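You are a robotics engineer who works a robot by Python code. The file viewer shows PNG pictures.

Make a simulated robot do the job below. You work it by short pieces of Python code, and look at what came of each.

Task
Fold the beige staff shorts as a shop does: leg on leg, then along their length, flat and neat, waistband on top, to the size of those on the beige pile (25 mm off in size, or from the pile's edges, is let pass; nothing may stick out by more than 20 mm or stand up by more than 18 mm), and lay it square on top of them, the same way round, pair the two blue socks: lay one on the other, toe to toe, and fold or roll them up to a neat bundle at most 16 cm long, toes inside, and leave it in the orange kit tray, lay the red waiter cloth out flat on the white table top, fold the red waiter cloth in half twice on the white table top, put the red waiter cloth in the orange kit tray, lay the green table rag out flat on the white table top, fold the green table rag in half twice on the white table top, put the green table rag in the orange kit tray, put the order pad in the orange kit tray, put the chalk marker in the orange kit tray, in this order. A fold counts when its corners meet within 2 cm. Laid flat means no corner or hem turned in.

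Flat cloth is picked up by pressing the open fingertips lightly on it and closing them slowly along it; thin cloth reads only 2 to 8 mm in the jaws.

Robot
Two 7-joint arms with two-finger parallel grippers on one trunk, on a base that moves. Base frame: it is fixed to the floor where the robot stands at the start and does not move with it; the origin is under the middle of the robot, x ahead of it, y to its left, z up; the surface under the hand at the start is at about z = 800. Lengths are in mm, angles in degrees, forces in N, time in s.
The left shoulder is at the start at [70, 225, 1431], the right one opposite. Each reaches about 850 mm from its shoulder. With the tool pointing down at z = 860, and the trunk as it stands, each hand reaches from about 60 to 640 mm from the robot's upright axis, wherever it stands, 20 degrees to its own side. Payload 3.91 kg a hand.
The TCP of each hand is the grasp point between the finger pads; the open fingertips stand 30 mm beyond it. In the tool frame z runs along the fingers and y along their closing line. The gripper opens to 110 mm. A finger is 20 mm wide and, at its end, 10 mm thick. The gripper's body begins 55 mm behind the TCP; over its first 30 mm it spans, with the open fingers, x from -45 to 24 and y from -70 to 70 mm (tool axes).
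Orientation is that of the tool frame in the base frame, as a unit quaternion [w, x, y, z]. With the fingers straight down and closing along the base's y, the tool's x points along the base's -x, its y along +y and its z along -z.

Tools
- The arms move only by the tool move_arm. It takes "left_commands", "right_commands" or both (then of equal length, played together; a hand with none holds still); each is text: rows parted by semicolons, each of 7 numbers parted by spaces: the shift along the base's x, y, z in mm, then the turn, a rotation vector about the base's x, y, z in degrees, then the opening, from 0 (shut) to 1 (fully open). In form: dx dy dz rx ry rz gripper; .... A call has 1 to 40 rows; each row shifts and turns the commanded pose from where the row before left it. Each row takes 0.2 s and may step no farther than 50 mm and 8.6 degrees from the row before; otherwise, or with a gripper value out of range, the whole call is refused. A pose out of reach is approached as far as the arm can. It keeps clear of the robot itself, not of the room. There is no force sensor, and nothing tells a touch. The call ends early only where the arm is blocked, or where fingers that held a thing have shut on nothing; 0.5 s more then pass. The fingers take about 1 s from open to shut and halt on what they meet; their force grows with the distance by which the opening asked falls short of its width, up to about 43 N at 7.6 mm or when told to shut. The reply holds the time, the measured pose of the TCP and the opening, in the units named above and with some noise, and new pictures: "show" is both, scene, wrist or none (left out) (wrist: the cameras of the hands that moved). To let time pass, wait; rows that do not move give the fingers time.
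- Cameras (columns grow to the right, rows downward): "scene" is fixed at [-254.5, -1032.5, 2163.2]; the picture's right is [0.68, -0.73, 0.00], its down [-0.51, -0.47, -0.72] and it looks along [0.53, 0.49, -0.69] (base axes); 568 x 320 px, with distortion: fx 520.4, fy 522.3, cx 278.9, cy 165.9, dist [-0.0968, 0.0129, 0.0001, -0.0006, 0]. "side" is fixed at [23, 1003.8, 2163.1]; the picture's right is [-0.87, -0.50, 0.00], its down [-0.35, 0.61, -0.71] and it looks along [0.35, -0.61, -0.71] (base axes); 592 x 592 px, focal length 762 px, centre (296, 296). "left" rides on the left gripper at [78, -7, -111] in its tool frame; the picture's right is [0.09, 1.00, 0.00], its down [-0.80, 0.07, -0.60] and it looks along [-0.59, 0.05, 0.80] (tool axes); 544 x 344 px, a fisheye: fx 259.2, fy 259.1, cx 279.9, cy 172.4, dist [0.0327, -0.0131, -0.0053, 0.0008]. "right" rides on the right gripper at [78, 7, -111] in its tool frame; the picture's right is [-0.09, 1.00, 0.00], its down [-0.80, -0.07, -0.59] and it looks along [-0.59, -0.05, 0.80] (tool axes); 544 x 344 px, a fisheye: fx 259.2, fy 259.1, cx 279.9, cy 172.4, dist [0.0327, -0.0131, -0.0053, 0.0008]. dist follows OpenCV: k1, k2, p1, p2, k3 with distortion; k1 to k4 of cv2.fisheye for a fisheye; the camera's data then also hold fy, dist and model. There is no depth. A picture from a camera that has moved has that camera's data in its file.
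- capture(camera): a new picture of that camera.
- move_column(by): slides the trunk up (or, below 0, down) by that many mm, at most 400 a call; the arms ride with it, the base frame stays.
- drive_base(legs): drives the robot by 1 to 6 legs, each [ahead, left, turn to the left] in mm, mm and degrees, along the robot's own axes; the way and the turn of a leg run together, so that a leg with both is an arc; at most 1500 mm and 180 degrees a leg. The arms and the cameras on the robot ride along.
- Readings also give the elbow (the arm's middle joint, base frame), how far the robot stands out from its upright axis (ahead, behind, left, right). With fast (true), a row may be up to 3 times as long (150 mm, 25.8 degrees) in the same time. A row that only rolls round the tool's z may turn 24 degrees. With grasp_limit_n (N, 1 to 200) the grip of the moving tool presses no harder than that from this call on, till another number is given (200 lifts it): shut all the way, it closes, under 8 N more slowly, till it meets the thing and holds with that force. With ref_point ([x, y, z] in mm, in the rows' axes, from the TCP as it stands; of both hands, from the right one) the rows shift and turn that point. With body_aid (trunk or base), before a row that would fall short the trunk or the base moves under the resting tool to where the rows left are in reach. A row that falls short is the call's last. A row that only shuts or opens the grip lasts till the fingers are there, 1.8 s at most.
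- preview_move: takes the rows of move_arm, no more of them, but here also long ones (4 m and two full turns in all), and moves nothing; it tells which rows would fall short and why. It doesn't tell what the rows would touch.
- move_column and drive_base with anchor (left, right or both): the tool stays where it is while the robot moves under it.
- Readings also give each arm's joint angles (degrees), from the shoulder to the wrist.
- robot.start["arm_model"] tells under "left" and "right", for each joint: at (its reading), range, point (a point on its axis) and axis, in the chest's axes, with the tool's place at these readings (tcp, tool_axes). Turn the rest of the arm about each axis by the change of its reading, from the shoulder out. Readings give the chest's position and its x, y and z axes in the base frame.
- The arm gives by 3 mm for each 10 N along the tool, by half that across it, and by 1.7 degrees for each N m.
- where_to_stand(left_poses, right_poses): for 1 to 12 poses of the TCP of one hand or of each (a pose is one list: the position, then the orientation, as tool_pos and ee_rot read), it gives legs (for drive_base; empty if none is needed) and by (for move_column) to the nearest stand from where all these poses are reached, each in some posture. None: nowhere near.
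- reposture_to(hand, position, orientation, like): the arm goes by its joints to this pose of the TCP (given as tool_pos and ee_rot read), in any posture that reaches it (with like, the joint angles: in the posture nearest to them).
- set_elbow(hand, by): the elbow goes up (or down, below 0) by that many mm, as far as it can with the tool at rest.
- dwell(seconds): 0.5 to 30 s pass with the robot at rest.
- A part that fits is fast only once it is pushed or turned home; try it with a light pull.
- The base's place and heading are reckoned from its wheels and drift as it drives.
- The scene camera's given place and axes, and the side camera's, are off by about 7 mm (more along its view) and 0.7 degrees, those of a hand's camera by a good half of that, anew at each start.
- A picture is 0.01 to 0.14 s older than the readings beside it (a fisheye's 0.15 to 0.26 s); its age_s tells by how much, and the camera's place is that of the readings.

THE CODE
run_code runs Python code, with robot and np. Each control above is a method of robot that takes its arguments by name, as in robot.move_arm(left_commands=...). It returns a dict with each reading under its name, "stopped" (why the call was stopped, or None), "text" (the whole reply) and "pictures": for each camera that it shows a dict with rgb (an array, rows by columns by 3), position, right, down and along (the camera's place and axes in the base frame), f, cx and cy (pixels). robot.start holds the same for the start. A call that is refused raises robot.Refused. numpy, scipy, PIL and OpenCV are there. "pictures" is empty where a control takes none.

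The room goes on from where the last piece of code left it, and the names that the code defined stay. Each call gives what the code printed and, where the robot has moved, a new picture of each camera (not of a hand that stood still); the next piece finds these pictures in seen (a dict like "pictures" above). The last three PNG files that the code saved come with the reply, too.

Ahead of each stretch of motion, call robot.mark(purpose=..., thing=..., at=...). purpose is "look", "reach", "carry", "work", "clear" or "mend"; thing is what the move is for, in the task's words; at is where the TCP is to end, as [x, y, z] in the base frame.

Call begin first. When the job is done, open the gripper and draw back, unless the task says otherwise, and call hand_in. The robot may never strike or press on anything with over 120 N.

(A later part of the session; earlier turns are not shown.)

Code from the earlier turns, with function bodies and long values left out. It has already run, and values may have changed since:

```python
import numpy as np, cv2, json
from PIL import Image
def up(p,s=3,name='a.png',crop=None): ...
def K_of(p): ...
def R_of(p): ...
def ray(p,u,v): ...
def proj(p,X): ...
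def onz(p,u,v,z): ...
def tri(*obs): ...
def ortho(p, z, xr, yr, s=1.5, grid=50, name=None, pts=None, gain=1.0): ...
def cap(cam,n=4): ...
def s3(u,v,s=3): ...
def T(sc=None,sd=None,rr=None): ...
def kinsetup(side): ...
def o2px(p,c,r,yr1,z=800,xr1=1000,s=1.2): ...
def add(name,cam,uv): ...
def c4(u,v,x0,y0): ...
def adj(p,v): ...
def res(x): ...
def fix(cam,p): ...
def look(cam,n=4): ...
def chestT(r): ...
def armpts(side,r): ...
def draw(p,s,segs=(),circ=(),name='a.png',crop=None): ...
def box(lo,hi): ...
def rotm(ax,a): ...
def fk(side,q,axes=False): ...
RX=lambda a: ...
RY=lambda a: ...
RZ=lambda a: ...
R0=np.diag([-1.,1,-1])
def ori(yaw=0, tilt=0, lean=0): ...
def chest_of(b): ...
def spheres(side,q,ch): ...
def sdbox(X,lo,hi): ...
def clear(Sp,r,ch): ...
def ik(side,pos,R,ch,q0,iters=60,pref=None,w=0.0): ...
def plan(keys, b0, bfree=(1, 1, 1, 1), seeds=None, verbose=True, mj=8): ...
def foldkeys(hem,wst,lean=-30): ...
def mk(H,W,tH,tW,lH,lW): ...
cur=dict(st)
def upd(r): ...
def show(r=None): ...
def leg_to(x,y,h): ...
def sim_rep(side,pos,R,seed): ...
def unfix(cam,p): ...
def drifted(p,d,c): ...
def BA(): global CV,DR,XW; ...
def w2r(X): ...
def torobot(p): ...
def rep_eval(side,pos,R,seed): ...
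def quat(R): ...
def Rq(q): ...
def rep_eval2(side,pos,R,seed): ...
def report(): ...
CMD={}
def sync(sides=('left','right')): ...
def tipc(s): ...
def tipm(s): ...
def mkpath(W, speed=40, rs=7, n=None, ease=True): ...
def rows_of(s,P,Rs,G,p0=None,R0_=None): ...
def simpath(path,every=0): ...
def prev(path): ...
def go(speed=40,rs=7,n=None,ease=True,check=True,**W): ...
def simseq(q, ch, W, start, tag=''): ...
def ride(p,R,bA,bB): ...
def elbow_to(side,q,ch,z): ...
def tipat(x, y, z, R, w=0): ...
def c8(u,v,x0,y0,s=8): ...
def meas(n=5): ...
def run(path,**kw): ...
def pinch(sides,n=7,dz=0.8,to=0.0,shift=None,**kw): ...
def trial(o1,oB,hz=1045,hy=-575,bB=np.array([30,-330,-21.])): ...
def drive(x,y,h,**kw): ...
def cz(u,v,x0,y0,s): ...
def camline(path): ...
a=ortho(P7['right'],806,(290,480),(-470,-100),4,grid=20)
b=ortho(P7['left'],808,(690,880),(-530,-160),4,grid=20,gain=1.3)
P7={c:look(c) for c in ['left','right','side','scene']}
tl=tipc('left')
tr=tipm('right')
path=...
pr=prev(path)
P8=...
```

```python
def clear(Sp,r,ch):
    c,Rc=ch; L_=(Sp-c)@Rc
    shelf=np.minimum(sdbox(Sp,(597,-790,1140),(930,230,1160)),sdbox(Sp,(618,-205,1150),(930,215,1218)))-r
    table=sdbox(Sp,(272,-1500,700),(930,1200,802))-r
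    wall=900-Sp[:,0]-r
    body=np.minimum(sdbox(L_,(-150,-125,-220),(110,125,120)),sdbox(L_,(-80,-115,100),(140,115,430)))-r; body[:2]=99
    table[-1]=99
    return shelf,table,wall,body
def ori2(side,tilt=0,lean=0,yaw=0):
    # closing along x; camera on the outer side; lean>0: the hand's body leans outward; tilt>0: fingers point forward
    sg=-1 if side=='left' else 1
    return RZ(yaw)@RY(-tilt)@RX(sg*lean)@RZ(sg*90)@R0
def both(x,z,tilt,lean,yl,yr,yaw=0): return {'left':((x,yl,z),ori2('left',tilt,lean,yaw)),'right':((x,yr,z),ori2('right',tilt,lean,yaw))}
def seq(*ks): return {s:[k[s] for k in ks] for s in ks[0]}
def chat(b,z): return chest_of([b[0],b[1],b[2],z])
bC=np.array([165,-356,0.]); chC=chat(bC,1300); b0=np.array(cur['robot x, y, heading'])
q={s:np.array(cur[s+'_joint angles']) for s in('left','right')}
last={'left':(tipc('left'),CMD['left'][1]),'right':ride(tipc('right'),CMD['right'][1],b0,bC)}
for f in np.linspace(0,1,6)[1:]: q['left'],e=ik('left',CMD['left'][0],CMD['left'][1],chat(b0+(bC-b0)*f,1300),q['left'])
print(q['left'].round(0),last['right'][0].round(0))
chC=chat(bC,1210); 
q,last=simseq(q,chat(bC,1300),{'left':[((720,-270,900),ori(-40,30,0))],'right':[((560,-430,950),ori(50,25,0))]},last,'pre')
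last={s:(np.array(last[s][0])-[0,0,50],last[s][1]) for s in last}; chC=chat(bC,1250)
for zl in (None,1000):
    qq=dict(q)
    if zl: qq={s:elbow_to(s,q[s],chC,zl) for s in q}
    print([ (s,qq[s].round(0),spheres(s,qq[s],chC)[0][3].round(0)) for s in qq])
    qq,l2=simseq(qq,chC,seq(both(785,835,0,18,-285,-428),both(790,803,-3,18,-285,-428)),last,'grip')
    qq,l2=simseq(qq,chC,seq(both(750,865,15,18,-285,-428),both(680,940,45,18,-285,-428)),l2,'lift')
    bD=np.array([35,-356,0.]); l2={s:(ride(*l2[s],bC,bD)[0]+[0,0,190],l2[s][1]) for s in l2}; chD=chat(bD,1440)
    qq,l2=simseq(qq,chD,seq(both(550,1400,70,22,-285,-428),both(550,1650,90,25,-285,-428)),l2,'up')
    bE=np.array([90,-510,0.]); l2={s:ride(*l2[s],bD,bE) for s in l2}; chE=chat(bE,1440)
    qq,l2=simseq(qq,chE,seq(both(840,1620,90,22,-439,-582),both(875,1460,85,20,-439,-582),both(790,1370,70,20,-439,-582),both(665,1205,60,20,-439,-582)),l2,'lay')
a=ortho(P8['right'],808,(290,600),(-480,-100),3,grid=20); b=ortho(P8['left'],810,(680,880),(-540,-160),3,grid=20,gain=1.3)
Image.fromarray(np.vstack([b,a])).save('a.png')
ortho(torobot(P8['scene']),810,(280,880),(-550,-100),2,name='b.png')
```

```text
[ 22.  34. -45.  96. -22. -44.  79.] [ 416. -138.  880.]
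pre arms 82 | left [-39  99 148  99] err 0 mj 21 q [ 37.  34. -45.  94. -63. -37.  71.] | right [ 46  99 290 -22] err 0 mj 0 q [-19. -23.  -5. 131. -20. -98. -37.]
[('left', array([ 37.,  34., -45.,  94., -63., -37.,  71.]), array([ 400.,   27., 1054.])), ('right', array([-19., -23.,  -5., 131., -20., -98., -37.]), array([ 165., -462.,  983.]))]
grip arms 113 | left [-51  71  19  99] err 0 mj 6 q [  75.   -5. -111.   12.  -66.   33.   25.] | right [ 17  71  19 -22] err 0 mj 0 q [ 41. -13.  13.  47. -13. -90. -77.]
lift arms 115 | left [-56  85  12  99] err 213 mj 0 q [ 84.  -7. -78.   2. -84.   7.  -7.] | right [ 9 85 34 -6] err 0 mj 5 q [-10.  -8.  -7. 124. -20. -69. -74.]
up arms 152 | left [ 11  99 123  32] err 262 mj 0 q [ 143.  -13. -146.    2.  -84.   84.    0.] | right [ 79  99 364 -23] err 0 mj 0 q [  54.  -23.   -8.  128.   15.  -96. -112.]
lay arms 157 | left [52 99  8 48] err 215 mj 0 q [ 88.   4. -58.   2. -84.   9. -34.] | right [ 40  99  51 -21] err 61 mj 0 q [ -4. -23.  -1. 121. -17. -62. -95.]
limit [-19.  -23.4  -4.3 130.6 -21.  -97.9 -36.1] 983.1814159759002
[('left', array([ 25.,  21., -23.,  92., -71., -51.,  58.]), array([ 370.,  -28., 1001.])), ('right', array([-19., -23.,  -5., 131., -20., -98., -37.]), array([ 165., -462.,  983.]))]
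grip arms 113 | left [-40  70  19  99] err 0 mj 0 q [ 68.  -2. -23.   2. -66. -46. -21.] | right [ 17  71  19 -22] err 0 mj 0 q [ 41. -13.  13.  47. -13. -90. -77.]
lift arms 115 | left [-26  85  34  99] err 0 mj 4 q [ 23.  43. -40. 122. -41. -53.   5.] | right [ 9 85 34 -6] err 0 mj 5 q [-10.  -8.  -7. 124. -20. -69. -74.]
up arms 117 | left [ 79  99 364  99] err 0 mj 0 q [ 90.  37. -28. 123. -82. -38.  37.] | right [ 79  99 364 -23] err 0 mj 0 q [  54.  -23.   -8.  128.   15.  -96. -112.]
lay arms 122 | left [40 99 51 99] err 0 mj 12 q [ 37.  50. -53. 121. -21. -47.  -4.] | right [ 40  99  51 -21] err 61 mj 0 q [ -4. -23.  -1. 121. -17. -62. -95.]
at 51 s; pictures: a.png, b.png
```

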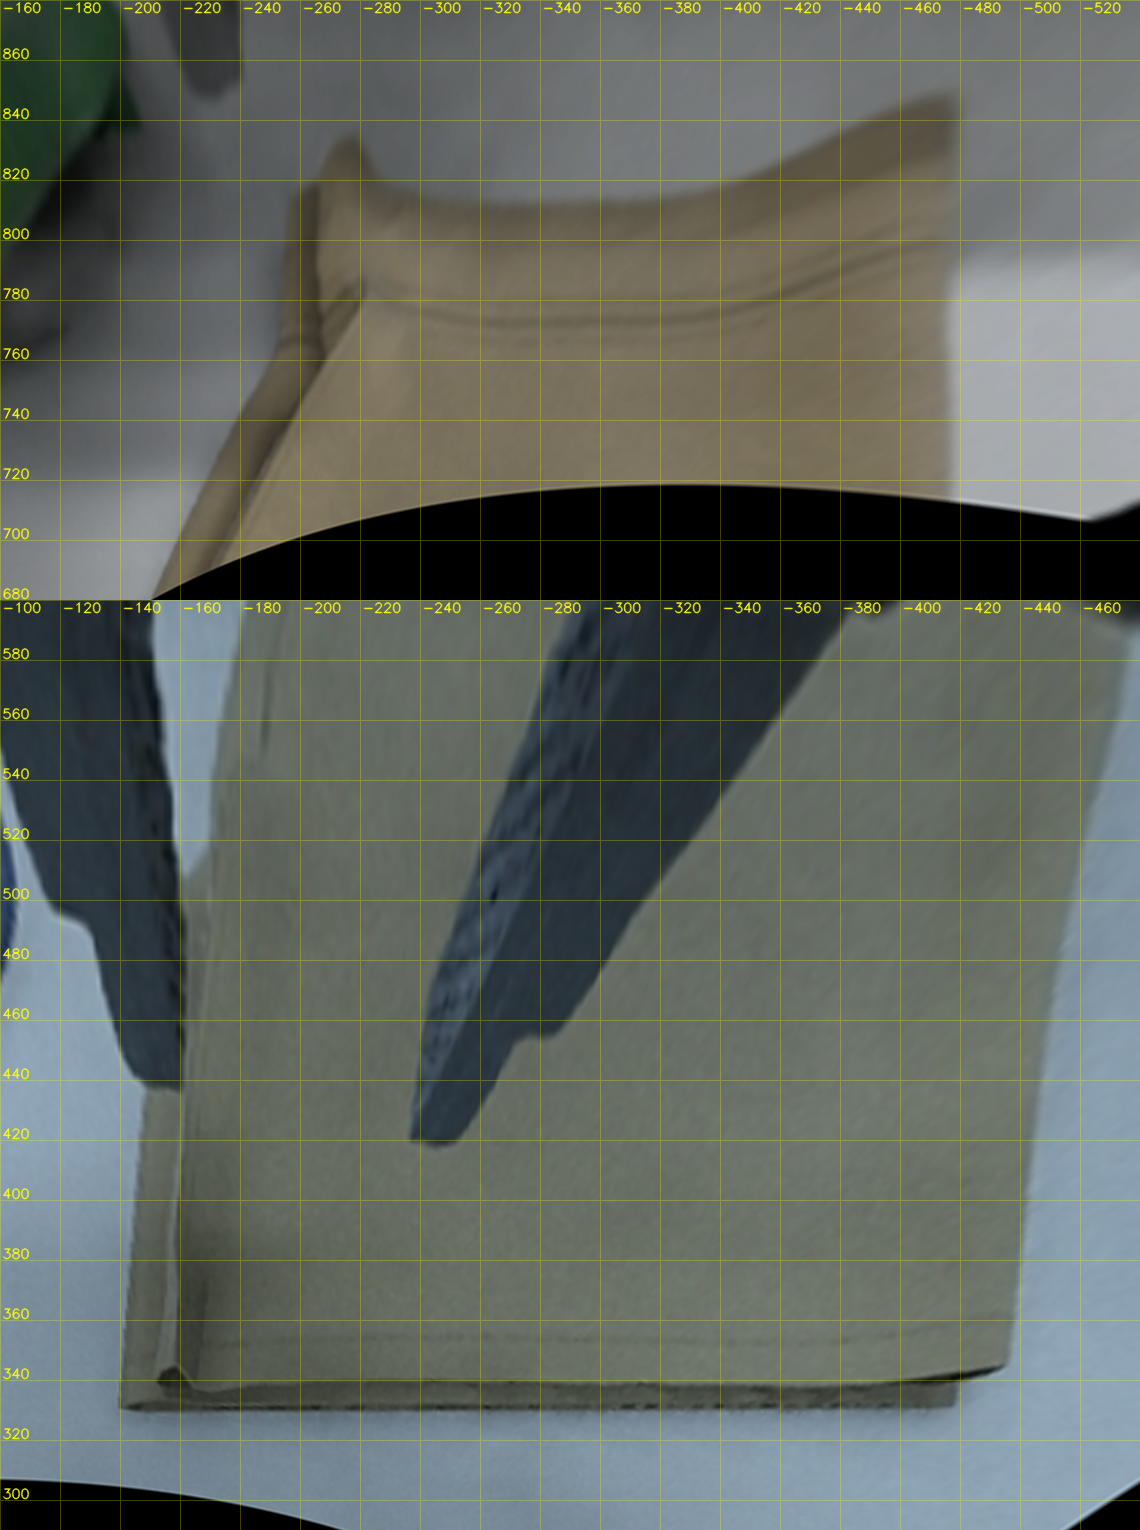

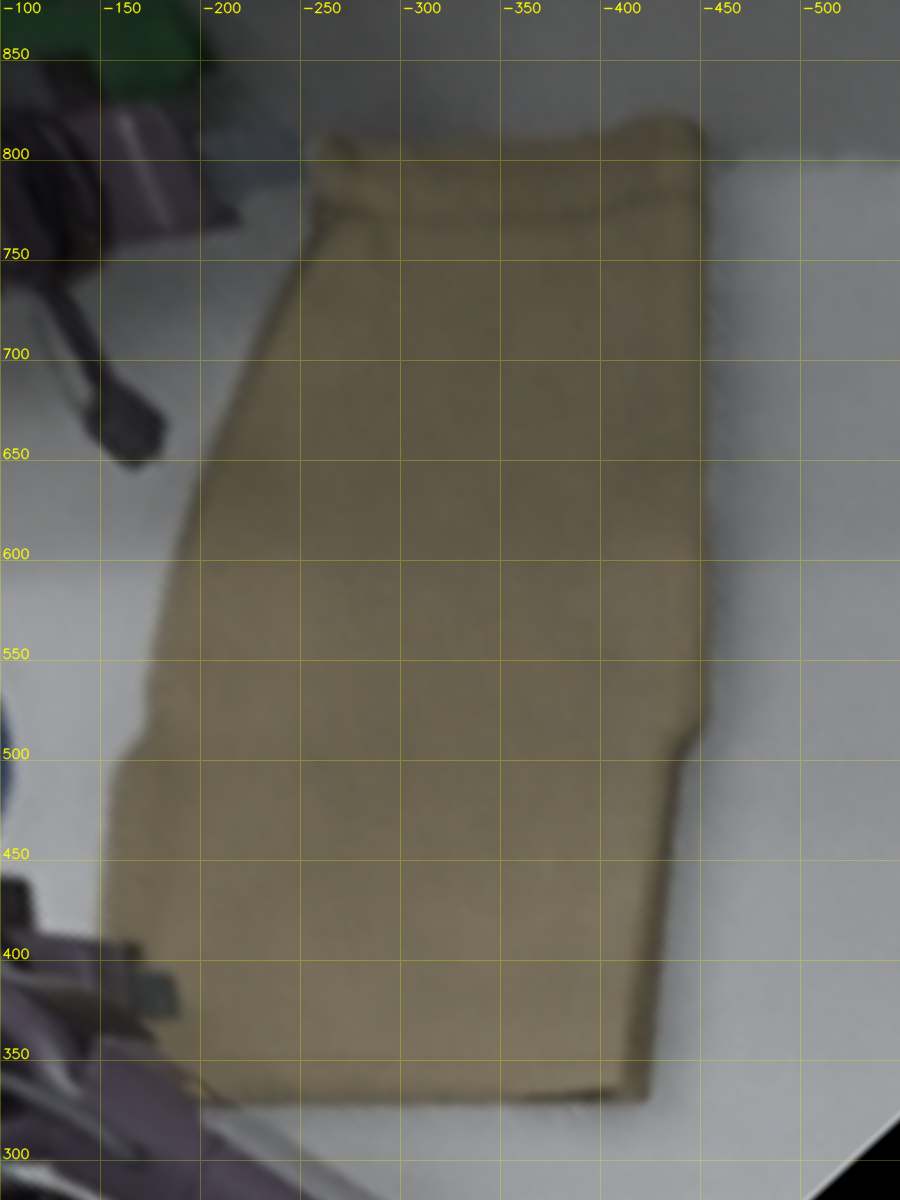

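```python
def kk(k,w=(3,3,3)): return {s:(np.array(k[s][0],float),k[s][1],np.array(w,float)) for s in k}
sd={'left':np.array([40,10,-20,55,0,-70,-50.]),'right':np.array([40,10,-20,55,0,-70,-50.])}
for lean in (10,25):
    print('lean',lean)
    so=plan([kk(both(785,835,0,lean,-285,-428)),kk(both(790,803,-3,lean,-285,-428)),kk(both(740,870,18,lean,-285,-428),(.5,.5,.5)),kk(both(690,930,42,lean,-285,-428),(.5,.5,.5))],(150,-356,0,1200),bfree=(0,0,0,1),seeds=sd,mj=15)
```

```text
lean 10
0 left q [ 51.  -8.   8.  40. -60. -91. -28.] e 0.1 er [ 0.  0. -0.] shelf,table,wall,body [43, 99, 29, 89] elbow [ 465. -171. 1053.]
0 right q [ 51.  -8.   8.  40. -60. -92. -29.] e 0.1 er [-0.  0.  0.] shelf,table,wall,body [43, 99, 29, 87] elbow [ 464. -540. 1052.]
1 left q [ 51.  -8.   5.  35. -42. -88. -44.] e 0.1 er [-0. -0.  0.] shelf,table,wall,body [63, 73, 19, 89] elbow [ 465. -171. 1054.]
1 right q [ 51.  -8.   5.  35. -41. -88. -45.] e 0.1 er [ 0. -0. -0.] shelf,table,wall,body [64, 73, 19, 88] elbow [ 464. -540. 1052.]
2 left q [ 19.  -8.  -3.  93. -46. -86. -41.] e 0.3 er [-1. -6.  1.] shelf,table,wall,body [29, 81, 126, 33] elbow [ 336. -173.  949.]
2 right q [ 19.  -8.  -3.  93. -45. -86. -42.] e 0.3 er [ 1. -7. -1.] shelf,table,wall,body [29, 81, 126, 31] elbow [ 335. -537.  949.]
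3 left q [  6.   9. -16. 119. -38. -75. -35.] e 0.1 er [-2. -1. -2.] shelf,table,wall,body [29, 62, 214, 83] elbow [273. -88. 930.]
3 right q [  6.   8. -15. 119. -38. -75. -36.] e 0.1 er [ 2. -1.  2.] shelf,table,wall,body [29, 62, 214, 80] elbow [ 270. -619.  929.]
  arms 83
  arms 83
  arms 84
  arms 91
base [ 150. -356.    0. 1223.]
cost 281.6621776671358
lean 25
0 left q [ 48.  -8.  21.  39. -55. -85. -44.] e 0.1 er [ 0.  0. -0.] shelf,table,wall,body [60, 99, 29, 84] elbow [ 453. -165. 1067.]
0 right q [ 47.  -8.  22.  39. -54. -85. -44.] e 0.1 er [-0.  0.  0.] shelf,table,wall,body [60, 99, 29, 83] elbow [ 453. -545. 1066.]
1 left q [ 49.  -8.  20.  32. -35. -82. -61.] e 0.2 er [ 0. -0.  0.] shelf,table,wall,body [61, 67, 20, 87] elbow [ 457. -165. 1072.]
1 right q [ 49.  -8.  20.  32. -35. -83. -62.] e 0.2 er [-0. -0. -0.] shelf,table,wall,body [61, 67, 20, 85] elbow [ 457. -545. 1072.]
2 left q [ 14.  -9.  -5.  93. -21. -82. -64.] e 0.3 er [11. -6.  6.] shelf,table,wall,body [29, 99, 126, 26] elbow [ 311. -178.  971.]
2 right q [ 14.  -9.  -5.  93. -20. -82. -65.] e 0.3 er [-11.  -6.  -6.] shelf,table,wall,body [29, 99, 126, 24] elbow [ 311. -533.  971.]
3 left q [ -5.  -8. -10. 118. -11. -70. -79.] e 0.7 er [ 6. -1.  6.] shelf,table,wall,body [30, 99, 214, 26] elbow [ 214. -176.  956.]
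3 right q [ -5.  -8.  -9. 118. -11. -70. -79.] e 0.7 er [-7. -1. -6.] shelf,table,wall,body [30, 99, 214, 24] elbow [ 213. -534.  956.]
  arms 139
  arms 139
  arms 90
  arms 107
base [ 150. -356.    0. 1253.]
cost 355.01681427600425
at 51 s; pictures: none, as the robot has not moved
```

```python
bC=np.array([150,-356,0.]); b0=np.array(cur['robot x, y, heading']); ch=chestT(cur)
def toB(k,bfrom,bto,dz=0): return {s:(ride(*k[s],bfrom,bto)[0]+[0,0,dz],ride(*k[s],bfrom,bto)[1]) for s in k}
def elz(s,q,c): return spheres(s,q,c)[0][3].round(0)
q0={s:np.array(cur[s+'_joint angles']) for s in('left','right')}; start={s:(tipc(s),CMD[s][1]) for s in q0}
for xp,tp in((600,10),(640,15)):
  pre=both(xp,930,tp,14,-275,-437); preB=toB(pre,bC,b0); print({s:preB[s][0].round(0) for s in preB})
  mid={'left':((650,-290,885),ori(-45,35,-5)),'right':((420,-400,925),ori(20,20,0))}
  q,last=simseq(q0,ch,seq(mid,preB),start,'pre')
  last=toB(last,b0,bC,-75); chC=chat(bC,1225); print([elz(s,q[s],chC) for s in q])
  for ze in (None,990,960):
    qq={s:(elbow_to(s,q[s],chC,ze) if ze else q[s]) for s in q}; print(ze,[qq[s].round(0) for s in qq])
    qq,l2=simseq(qq,chC,seq(both(785,835,0,14,-285,-428),both(790,803,-3,14,-285,-428)),last,'  grip')
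    qq,l2=simseq(qq,chC,seq(both(750,850,15,14,-285,-428),both(690,900,42,14,-285,-428)),l2,'  lift')
```

```text
{'left': array([ 472., -412.,  930.]), 'right': array([ 397., -556.,  930.])}
pre arms 116 | left [ -3  97 172  99] err 0 mj 0 q [ 51.  38. -60. 107. -84. -28.  54.] | right [167  99 448 -22] err 0 mj 0 q [  -1.  -23.    3.  114.  -32. -105.  -66.]
[array([ 419.,   43., 1080.]), array([ 235., -464.,  949.])]
None [array([ 51.,  38., -60., 107., -84., -28.,  54.]), array([  -1.,  -23.,    3.,  114.,  -32., -105.,  -66.])]
  grip arms 99 | left [-44  72  19  99] err 0 mj 0 q [  79.   -8. -130.   14.  -60.   46.   38.] | right [ 32  72  19 -17] err 0 mj 1 q [ 46. -11.   9.  43. -20. -91. -68.]
  lift arms 99 | left [-34  83  34  99] err 0 mj 8 q [ 53.  47. -70. 115. -45. -49.  29.] | right [32 61 34 12] err 0 mj 8 q [ -1.   4. -14. 117. -22. -70. -56.]
limit [ 50.6  38.1 -58.8 107.2 -84.5 -28.6  53.8] 1080.1951563357882
limit [  -1.   -23.4    3.4  113.8  -33.3 -104.9  -65.5] 948.6929881320343
990 [array([ 51.,  38., -60., 107., -84., -28.,  54.]), array([  -1.,  -23.,    3.,  114.,  -32., -105.,  -66.])]
  grip arms 99 | left [-44  72  19  99] err 0 mj 0 q [  79.   -8. -130.   14.  -60.   46.   38.] | right [ 32  72  19 -17] err 0 mj 1 q [ 46. -11.   9.  43. -20. -91. -68.]
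  lift arms 99 | left [-34  83  34  99] err 0 mj 8 q [ 53.  47. -70. 115. -45. -49.  29.] | right [32 61 34 12] err 0 mj 8 q [ -1.   4. -14. 117. -22. -70. -56.]
limit [ 50.6  38.1 -58.8 107.2 -84.5 -28.6  53.8] 1080.1951563357882
limit [  -1.   -23.4    3.4  113.8  -33.3 -104.9  -65.5] 948.6929881320343
960 [array([ 51.,  38., -60., 107., -84., -28.,  54.]), array([  -1.,  -23.,    3.,  114.,  -32., -105.,  -66.])]
  grip arms 99 | left [-44  72  19  99] err 0 mj 0 q [  79.   -8. -130.   14.  -60.   46.   38.] | right [ 32  72  19 -17] err 0 mj 1 q [ 46. -11.   9.  43. -20. -91. -68.]
  lift arms 99 | left [-34  83  34  99] err 0 mj 8 q [ 53.  47. -70. 115. -45. -49.  29.] | right [32 61 34 12] err 0 mj 8 q [ -1.   4. -14. 117. -22. -70. -56.]
{'left': array([ 507., -431.,  930.]), 'right': array([ 432., -575.,  930.])}
pre arms 114 | left [ -4  97 172  99] err 0 mj 2 q [ 48.  35. -54. 102. -82. -34.  45.] | right [143  99 423 -21] err 0 mj 0 q [   5.  -23.    8.  108.  -46. -100.  -57.]
[array([ 416.,   31., 1063.]), array([ 264., -465.,  951.])]
None [array([ 48.,  35., -54., 102., -82., -34.,  45.]), array([   5.,  -23.,    8.,  108.,  -46., -100.,  -57.])]
  grip arms 99 | left [-43  72  19  99] err 0 mj 0 q [ 71.  -3. -15.   2. -61. -59. -25.] | right [ 35  72  19 -17] err 0 mj 1 q [ 48. -10.  10.  41. -29. -90. -60.]
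  lift arms 99 | left [-4 83 34 99] err 0 mj 1 q [ 26.  36. -39. 115. -48. -57.   7.] | right [32 61 34 15] err 0 mj 8 q [  2.   9. -15. 116. -31. -69. -43.]
limit [ 44.9  33.8 -49.8 101.7 -84.5 -36.5  44.5] 1054.8763211735422
limit [   5.1  -23.3    8.3  107.7  -46.7 -100.   -56. ] 951.1853973887871
990 [array([ 46.,  34., -51., 102., -84., -36.,  45.]), array([   5.,  -23.,    8.,  108.,  -46., -100.,  -57.])]
  grip arms 99 | left [-43  72  19  99] err 0 mj 0 q [ 71.  -3. -15.   2. -61. -59. -25.] | right [ 35  72  19 -17] err 0 mj 1 q [ 48. -10.  10.  41. -29. -90. -60.]
  lift arms 99 | left [-4 83 34 99] err 0 mj 1 q [ 26.  36. -39. 115. -48. -57.   7.] | right [32 61 34 15] err 0 mj 8 q [  2.   9. -15. 116. -31. -69. -43.]
limit [ 44.9  33.8 -49.8 101.7 -84.5 -36.5  44.5] 1054.8763211735422
limit [   5.1  -23.3    8.3  107.7  -46.7 -100.   -56. ] 951.1853973887871
960 [array([ 46.,  34., -51., 102., -84., -36.,  45.]), array([   5.,  -23.,    8.,  108.,  -46., -100.,  -57.])]
  grip arms 99 | left [-43  72  19  99] err 0 mj 0 q [ 71.  -3. -15.   2. -61. -59. -25.] | right [ 35  72  19 -17] err 0 mj 1 q [ 48. -10.  10.  41. -29. -90. -60.]
  lift arms 99 | left [-4 83 34 99] err 0 mj 1 q [ 26.  36. -39. 115. -48. -57.   7.] | right [32 61 34 15] err 0 mj 8 q [  2.   9. -15. 116. -31. -69. -43.]
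at 51 s; pictures: none, as the robot has not moved
```

```python
def test(bx,zt,zel,zer=None,lean=14,verbose=True):
    bC=np.array([bx,-356,0.]); q={s:q0[s].copy() for s in q0}
    last={'left':start['left'],'right':ride(*start['right'],b0,bC)}
    for f in np.linspace(0,1,6)[1:]: q['left'],e=ik('left',CMD['left'][0],CMD['left'][1],chat(b0+(bC-b0)*f,1300),q['left'])
    chC=chat(bC,zt)
    for f in np.linspace(0,1,4)[1:]:
        for s in q: q[s],e=ik(s,last[s][0]-30*last[s][1][:,2],last[s][1],chat(bC,1300+(zt-1300)*f),q[s])
    print('---',bx,zt,zel,[elz(s,q[s],chC) for s in q])
    q['left']=elbow_to('left',q['left'],chC,zel); print(q['left'].round(0))
    mid={'left':((765,-268,858),ori(-45,22,-15)),'right':((620,-400,880),ori(50,12,8))}
    qq,l2=simseq(q,chC,seq(mid,both(785,835,0,lean,-285,-428),both(790,803,-3,lean,-285,-428)),last,'  grip')
    qq,l2=simseq(qq,chC,seq(both(750,845,15,lean,-285,-428),both(690,890,42,lean,-285,-428)),l2,'  lift')
for a in [(190,1300,1030),(170,1260,990),(160,1230,960),(160,1230,930)]: test(*a)
```

```text
--- 190 1300 1030 [array([ 355.,   38., 1070.]), array([ 355., -555., 1016.])]
[  8.  27. -31. 101. -19. -48.  63.]
  grip arms 43 | left [-53  72  19  99] err 0 mj 3 q [ 65.  -3. -44.   5. -67. -32. -11.] | right [  1  72  19 -21] err 0 mj 0 q [ 40.  -7.   5.  41. -39. -81. -50.]
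  lift arms 99 | left [-38  82  34  99] err 0 mj 13 q [ 35.  48. -72. 114. -14. -51.   1.] | right [39 82 34 35] err 0 mj 15 q [ -3.  26. -31. 114. -10. -55. -43.]
--- 170 1260 990 [array([ 352.,   31., 1032.]), array([ 329., -545.,  976.])]
[ 12.  24. -26. 102. -29. -53.  66.]
  grip arms 36 | left [-49  72  19  99] err 0 mj 0 q [ 69.  -3. -30.   2. -66. -45. -17.] | right [  1  72  19 -22] err 0 mj 0 q [ 43. -10.   8.  43. -32. -87. -57.]
  lift arms 99 | left [-20  82  34  99] err 0 mj 7 q [ 31.  45. -58. 115. -30. -53.   5.] | right [39 82 34 22] err 0 mj 11 q [ -2.  18. -23. 116. -19. -61. -44.]
--- 160 1230 960 [array([ 354.,   24., 1004.]), array([ 316., -534.,  946.])]
[ 15.  22. -22. 102. -36. -56.  70.]
  grip arms 28 | left [-48  72  19  99] err 0 mj 0 q [ 71.  -3. -25.   2. -67. -50. -17.] | right [  1  66  19 -22] err 0 mj 0 q [ 44. -11.  10.  45. -28. -92. -61.]
  lift arms 99 | left [-4 82 34 99] err 0 mj 2 q [ 28.  41. -47. 116. -42. -56.   8.] | right [39 65 34 13] err 0 mj 9 q [ -0.  12. -17. 117. -25. -67. -46.]
--- 160 1230 930 [array([ 354.,   24., 1004.]), array([ 316., -534.,  946.])]
[  5.  -2.  -7. 104. -19. -64.  28.]
  grip arms -41 | left [40 72 19  5] err 0 mj 1 q [ 53.  -5.   5.  30. -57. -82. -32.] | right [  1  66  19 -22] err 0 mj 0 q [ 44. -11.  10.  45. -28. -92. -61.]
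  lift arms 99 | left [39 79 34 46] err 0 mj 4 q [  9.  25. -26. 116. -37. -63. -19.] | right [39 65 34 13] err 0 mj 9 q [ -0.  12. -17. 117. -25. -67. -46.]
at 51 s; pictures: none, as the robot has not moved
```

```python
def test(bx,zt,zel,zer,lean=16):
    bC=np.array([bx,-356,0.]); q={s:q0[s].copy() for s in q0}
    pr=((bx+440,-470,870+1300-zt),ori2('right',25,lean)); prB=ride(*pr,bC,b0)
    qq,l=simseq({'right':q['right']},ch,{'right':[((400,-400,915),ori(5,25,5)),prB]},{'right':start['right']},'pre'); q['right']=qq['right']
    last={'left':start['left'],'right':(np.array(pr[0])-[0,0,1300-zt],pr[1])}
    for f in np.linspace(0,1,6)[1:]: q['left'],e=ik('left',CMD['left'][0],CMD['left'][1],chat(b0+(bC-b0)*f,1300),q['left'])
    chC=chat(bC,zt)
    for f in np.linspace(0,1,4)[1:]: q['left'],e=ik('left',CMD['left'][0],CMD['left'][1],chat(bC,1300+(zt-1300)*f),q['left'])
    print('---',bx,zt,zel,[elz(s,q[s],chC) for s in q])
    q['left']=elbow_to('left',q['left'],chC,zel)
    if zer: q['right']=elbow_to('right',q['right'],chC,zer)
    print(q['left'].round(0),q['right'].round(0))
    mid={'left':((765,-268,850),ori(-50,22,-15)),'right':((700,-445,848),ori2('right',12,lean))}
    qq,l2=simseq(q,chC,seq(mid,both(785,830,0,lean,-285,-428),both(790,803,-3,lean,-285,-428)),last,'  grip')
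    qq,l2=simseq(qq,chC,seq(both(750,845,15,lean,-285,-428),both(690,890,42,lean,-285,-428)),l2,'  lift')
for a in [(160,1230,938,None),(165,1230,945,None),(180,1230,935,None),(170,1260,962,None),(170,1200,912,None)]: test(*a)
```

```text
pre arms 999 | right [209  99 493 -21] err 0 mj 0 q [-15. -23.   4. 127. -24. -89. -84.]
--- 160 1230 938 [array([ 354.,   24., 1004.]), array([ 180., -464.,  958.])]
[  9.  10. -13. 103. -30. -61.  51.] [-15. -23.   4. 127. -24. -89. -84.]
  grip arms 107 | left [-45  71  19  59] err 0 mj 0 q [ 71.  -2. -24.   2. -68. -48. -18.] | right [ 36  71  19 -16] err 0 mj 2 q [ 42. -13.  10.  49. -10. -93. -78.]
  lift arms 107 | left [-2 82 34 99] err 0 mj 3 q [ 26.  41. -44. 116. -41. -53.   5.] | right [41 71 34  2] err 0 mj 7 q [ -7.  -5. -10. 118. -14. -68. -74.]
pre arms 999 | right [209  99 493 -21] err 0 mj 0 q [-15. -23.   4. 127. -24. -89. -84.]
--- 165 1230 945 [array([ 355.,   26., 1003.]), array([ 185., -464.,  958.])]
[ 10.  15. -17. 104. -33. -59.  59.] [-15. -23.   4. 127. -24. -89. -84.]
  grip arms 107 | left [-41  71  19  83] err 0 mj 0 q [ 72.  -3. -34.   2. -72. -39. -12.] | right [ 36  71  19 -16] err 0 mj 2 q [ 41. -14.  10.  51. -10. -94. -78.]
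  lift arms 107 | left [-6 82 34 99] err 0 mj 4 q [ 32.  44. -52. 117. -40. -52.  11.] | right [41 71 34  1] err 0 mj 7 q [ -8.  -4. -10. 118. -14. -68. -73.]
pre arms 999 | right [209  99 493 -21] err 0 mj 0 q [-15. -23.   4. 127. -24. -89. -84.]
--- 180 1230 935 [array([ 361.,   33., 1003.]), array([ 200., -464.,  958.])]
[  5.  11. -13. 107. -30. -61.  51.] [-15. -23.   4. 127. -24. -89. -84.]
  grip arms 107 | left [-21  71  19  50] err 0 mj 0 q [ 69.   4. -62.  23. -79. -15.  11.] | right [ 36  71  19 -17] err 0 mj 1 q [ 37. -14.  10.  57. -11. -96. -77.]
  lift arms 107 | left [-11  82  34  99] err 0 mj 5 q [ 39.  49. -62. 120. -38. -51.  18.] | right [41 70 34  0] err 0 mj 6 q [-10.  -3. -12. 121. -14. -68. -72.]
pre arms 999 | right [216  99 493 -19] err 0 mj 0 q [ -7. -23.  17. 119. -75. -85. -42.]
--- 170 1260 962 [array([ 352.,   31., 1032.]), array([ 227., -469.,  982.])]
[  4.   8. -13. 102. -22. -58.  41.] [ -7. -23.  17. 119. -75. -85. -42.]
  grip arms 107 | left [24 71 19 49] err 0 mj 0 q [ 53.  -3.  -1.  25. -60. -72. -29.] | right [ 36  71  19 -19] err 0 mj 0 q [ 43.  -9.  11.  42. -36. -87. -55.]
  lift arms 107 | left [40 82 34 70] err 0 mj 6 q [  5.  28. -28. 115. -28. -57. -26.] | right [41 82 34 20] err 0 mj 10 q [ -3.  16. -19. 116. -24. -60. -44.]
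pre arms 999 | right [203  99 493 -21] err 0 mj 0 q [-13. -23.   2. 130. -19. -94. -86.]
--- 170 1200 912 [array([365.,  22., 973.]), array([ 200., -463.,  926.])]
[ 11.  11. -12. 107. -41. -64.  62.] [-13. -23.   2. 130. -19. -94. -86.]
  grip arms 107 | left [-20  50  19  66] err 0 mj 0 q [ 75.   3. -70.  21. -81.  -7.  14.] | right [ 36  52  19 -17] err 0 mj 1 q [ 40. -15.   9.  57.  -8. -99. -79.]
  lift arms 107 | left [-16  82  34  99] err 0 mj 3 q [ 49.  49. -65. 120. -48. -48.  29.] | right [41 41 34 -1] err 0 mj 6 q [ -7.  -7. -10. 122. -14. -73. -75.]
at 51 s; pictures: none, as the robot has not moved
```

```python
def test(bx,zt,tp,zel,lean=16,xr=470):
    bC=np.array([bx,-356,0.]); q={s:q0[s].copy() for s in q0}
    pre=both(bx+xr,865+1300-zt,tp,lean,-262,-462); preB=toB(pre,bC,b0)
    mid={'left':((640,-300,885),ori(-50,45,-10)),'right':((390,-400,915),ori(5,25,5))}
    q,l=simseq(q,ch,seq(mid,preB),start,'pre')
    last=toB(l,b0,bC,zt-1300); chC=chat(bC,zt)
    print('---',bx,zt,tp,zel,[elz(s,q[s],chC) for s in q])
    q['left']=elbow_to('left',q['left'],chC,zel)
    print(q['left'].round(0),q['right'].round(0))
    qq,l2=simseq(q,chC,seq(both(730,845,18,lean,-280,-435),both(785,828,0,lean,-285,-428),both(790,803,-3,lean,-285,-428)),last,'  grip')
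    qq,l2=simseq(qq,chC,seq(both(750,845,15,lean,-285,-428),both(690,890,42,lean,-285,-428)),l2,'  lift')
for a in [(165,1240,35,950),(165,1240,45,950),(165,1240,35,940),(165,1240,30,945,16,500)]: test(*a)
```

```text
pre arms 141 | left [ 33  92 175  99] err 0 mj 23 q [ 29.  51. -53. 121. -44. -48.  19.] | right [207  99 490  31] err 0 mj 22 q [ -4.  22. -12. 121. -54. -59. -15.]
--- 165 1240 35 950 [array([ 343.,   93., 1070.]), array([ 236., -690.,  961.])]
[ -5.  17. -12. 121. -50. -63. -22.] [ -4.  22. -12. 121. -54. -59. -15.]
  grip arms 107 | left [43 71 19 43] err 0 mj 0 q [ 52.  -4.   5.  29. -60. -79. -30.] | right [-31  71  19  81] err 0 mj 0 q [ 70.  -2. -29.   2. -69. -43. -16.]
  lift arms 107 | left [41 82 34 51] err 0 mj 3 q [  5.  24. -24. 116. -35. -60. -24.] | right [-8 82 34 99] err 0 mj 5 q [ 28.  44. -49. 116. -37. -51.   6.]
pre arms 136 | left [ 33  92 175  99] err 0 mj 19 q [ 20.  55. -59. 125.  -9. -50.  -9.] | right [219  99 499  31] err 0 mj 19 q [ 18.  57. -56. 125. -11. -48.  -9.]
--- 165 1240 45 950 [array([ 310.,  106., 1070.]), array([ 300., -823., 1076.])]
[-21.   5. -12. 125. -12. -55. -70.] [ 18.  57. -56. 125. -11. -48.  -9.]
  grip arms 107 | left [48 71 19  5] err 0 mj 7 q [ 42. -12.  11.  48. -21. -91. -69.] | right [-41  71  19  99] err 0 mj 0 q [ 70.  -2. -29.   2. -69. -43. -15.]
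  lift arms 107 | left [41 75 34  7] err 0 mj 7 q [ -6.   4. -13. 117. -20. -65. -60.] | right [-8 82 34 99] err 0 mj 5 q [ 28.  44. -49. 116. -37. -51.   6.]
pre arms 141 | left [ 33  92 175  99] err 0 mj 23 q [ 29.  51. -53. 121. -44. -48.  19.] | right [207  99 490  31] err 0 mj 22 q [ -4.  22. -12. 121. -54. -59. -15.]
--- 165 1240 35 940 [array([ 343.,   93., 1070.]), array([ 236., -690.,  961.])]
[-11.   6.  -6. 121. -43. -68. -40.] [ -4.  22. -12. 121. -54. -59. -15.]
  grip arms 107 | left [48 71 19 12] err 0 mj 8 q [ 45.  -9.  12.  41. -41. -89. -50.] | right [-31  71  19  81] err 0 mj 0 q [ 70.  -2. -29.   2. -69. -43. -16.]
  lift arms 107 | left [41 76 34 19] err 0 mj 9 q [  1.  17. -19. 116. -31. -62. -36.] | right [-8 82 34 99] err 0 mj 5 q [ 28.  44. -49. 116. -37. -51.   6.]
pre arms 144 | left [ 31  92 175  99] err 0 mj 27 q [ 37.  46. -54. 113. -57. -43.  27.] | right [175  99 456  31] err 0 mj 15 q [  1.  -5.   6. 112. -69. -75. -30.]
--- 165 1240 30 945 [array([ 377.,   75., 1072.]), array([ 262., -554.,  942.])]
[  6.   9.  -7. 111. -72. -68.  -9.] [  1.  -5.   6. 112. -69. -75. -30.]
  grip arms 107 | left [43 71 19 47] err 0 mj 0 q [ 52.  -4.   5.  29. -60. -79. -30.] | right [46 71 19 15] err 0 mj 9 q [ 48.  -7.  10.  36. -51. -85. -40.]
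  lift arms 107 | left [41 82 34 51] err 0 mj 3 q [  5.  24. -24. 116. -35. -60. -24.] | right [41 82 34 29] err 0 mj 11 q [  3.  21. -21. 116. -34. -61. -30.]
at 51 s; pictures: none, as the robot has not moved
```

```python
bC=np.array([165,-356,0.]); LEAN=16
pre=both(635,930,35,LEAN,-262,-462); preB=toB(pre,bC,b0)
path=mkpath({'left':[((640,-300,885),ori(-50,45,-10),.45),preB['left']+(.48,)],'right':[((390,-400,915),ori(5,25,5),.45),preB['right']+(.48,)]},speed=40,rs=7.5)
simpath(path); pr=prev(path)
if 'every row' in pr['text']:
    robot.mark(purpose='reach',thing='beige staff shorts',at=list(path['left'][0][-1])); r=run(path); report()
    if not r.get('bad'):
        robot.mark(purpose='reach',thing='beige staff shorts',at=[618,-258,894])
        r=drive(*bC); r=upd(robot.move_column(by=-60)); sync(); show(); report()
```

```text
sim N 19 arms 140 | left shelf,table,wall,body [ 33  91 164  99] err 0 q [ 29.  51. -52. 122. -46. -49.  20.] | right shelf,table,wall,body [203  99 487  30] err 0 q [ -6.  14.  -6. 121. -56. -63. -21.]
preview: every row is in reach
left tip [ 495.5 -410.3  930.2] err [-0.  -0.3  0.2] w 51.9 q [28, 51, -51, 123, -46, -49, 20]
right tip [ 402.5 -588.3  930.1] err [-0.6 -0.9  0.2] w 52.3 q [-6, 14, -6, 122, -57, -64, -20]
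left shelf,table,wall,body [109, 99, 382, 99] elbow [396.0, 41.0, 1129.0]
right shelf,table,wall,body [208, 99, 495, 99] elbow [-52.0, -567.0, 1009.0]
arms 164
left [622.2, -259.9, 954.0] w 51.9 q [27.5, 51.4, -51.1, 122.9, -46.0, -48.7, 20.2]
right [618.8, -477.0, 953.8] w 52.3 q [-6.2, 14.3, -6.6, 122.0, -57.3, -63.7, -20.2]
base [166.8, -355.5, -1.1] chest [169.8, -355.5, 1300.1] t 58.4
left [622.2, -259.4, 894.6] w 51.9 q [27.4, 51.4, -50.9, 122.9, -46.1, -48.7, 20.1]
right [618.7, -477.0, 894.5] w 52.3 q [-6.2, 14.3, -6.5, 122.1, -57.5, -63.8, -20.2]
base [166.9, -355.5, -1.1] chest [169.6, -355.4, 1240.3] t 59.7
left shelf,table,wall,body [57, 97, 252, 99] elbow [347.0, 91.0, 1069.0]
right shelf,table,wall,body [83, 91, 256, 99] elbow [219.0, -654.0, 949.0]
arms 165
at 60 s; pictures: scene, right, left, side
```

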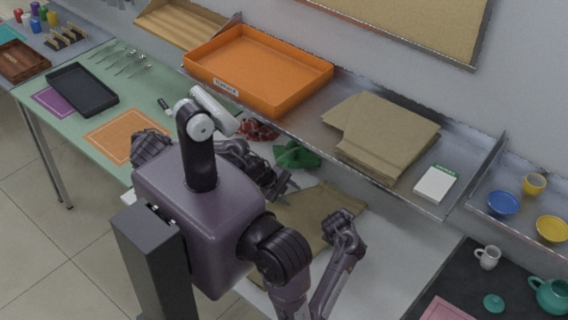

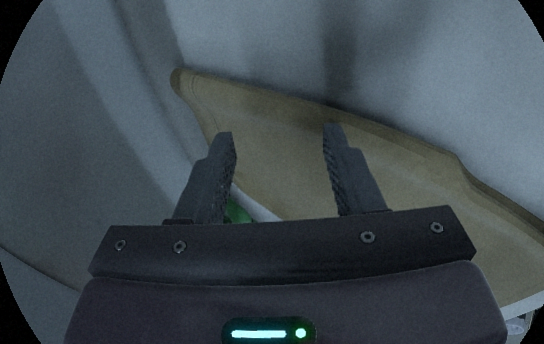

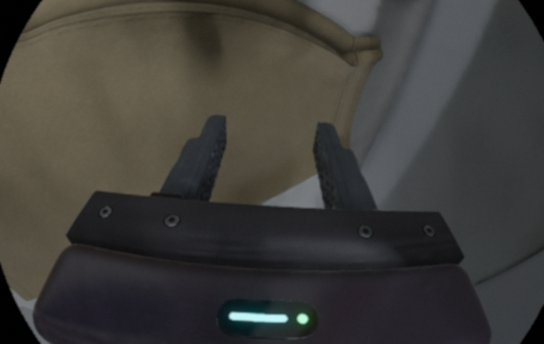

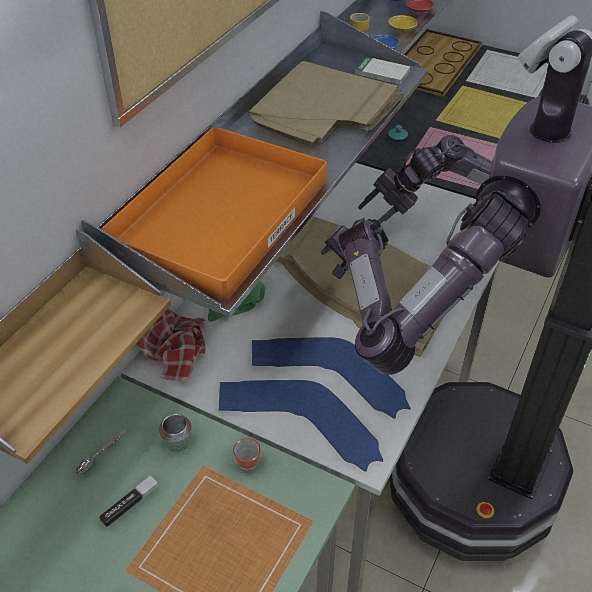

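```python
P9={c:look(c) for c in ['left','right','side','scene']}
a=ortho(P9['left'],810,(640,880),(-520,-160),2.5,grid=20,gain=1.3); b=ortho(P9['right'],810,(640,880),(-520,-160),2.5,grid=20,gain=1.3); c=ortho(P9['scene'],810,(640,880),(-520,-160),2.5,grid=20,gain=1.3);d=ortho(P9['side'],810,(640,880),(-520,-160),2.5,grid=20,gain=1.3)
Image.fromarray(np.vstack([np.hstack([a,b]),np.hstack([c,d])])).save('a.png')
up(P9['left'],5,'b.png',crop=(200,0,480,220));up(P9['right'],5,'c.png',crop=(120,30,400,250))
ch=chestT(cur); q0={s:np.array(cur[s+'_joint angles']) for s in('left','right')}; start={s:(tipc(s),CMD[s][1]) for s in q0}
for zl,zr in((942,949),(938,940),(935,936)):
    q={'left':elbow_to('left',q0['left'],ch,zl),'right':elbow_to('right',q0['right'],ch,zr)}; print([q[s].round(0) for s in q],[elz(s,q[s],ch) for s in q])
    qq,l2=simseq(q,ch,seq(both(730,845,18,LEAN,-280,-435),both(785,828,0,LEAN,-285,-428),both(790,803,-3,LEAN,-285,-428)),start,'  grip')
```

```text
[array([ -8.,  11.,  -7., 122., -51., -66., -28.]), array([ -6.,  14.,  -6., 122., -58., -64., -20.])] [array([218., -78., 945.]), array([ 218., -652.,  949.])]
  grip arms 107 | left [47 71 19 23] err 0 mj 10 q [ 48.  -6.  11.  36. -54. -85. -37.] | right [36 71 19 48] err 0 mj 0 q [ 55.  -4.   3.  26. -59. -76. -31.]
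[array([-11.,   4.,  -4., 123., -46., -69., -39.]), array([ -9.,   5.,  -2., 122., -55., -67., -32.])] [array([ 202., -112.,  942.]), array([ 202., -607.,  943.])]
  grip arms 107 | left [47 71 19 11] err 0 mj 8 q [ 45.  -9.  13.  43. -42. -89. -49.] | right [47 71 19 17] err 0 mj 9 q [ 49.  -7.   9.  34. -49. -84. -42.]
[array([-11.,   4.,  -4., 123., -46., -69., -39.]), array([-11.,   2.,  -1., 123., -53., -69., -38.])] [array([ 202., -112.,  942.]), array([ 195., -589.,  942.])]
  grip arms 107 | left [47 71 19 11] err 0 mj 8 q [ 45.  -9.  13.  43. -42. -89. -49.] | right [47 71 19 11] err 0 mj 8 q [ 48.  -9.  10.  37. -44. -86. -47.]
at 60 s; pictures: a.png, b.png, c.png
```

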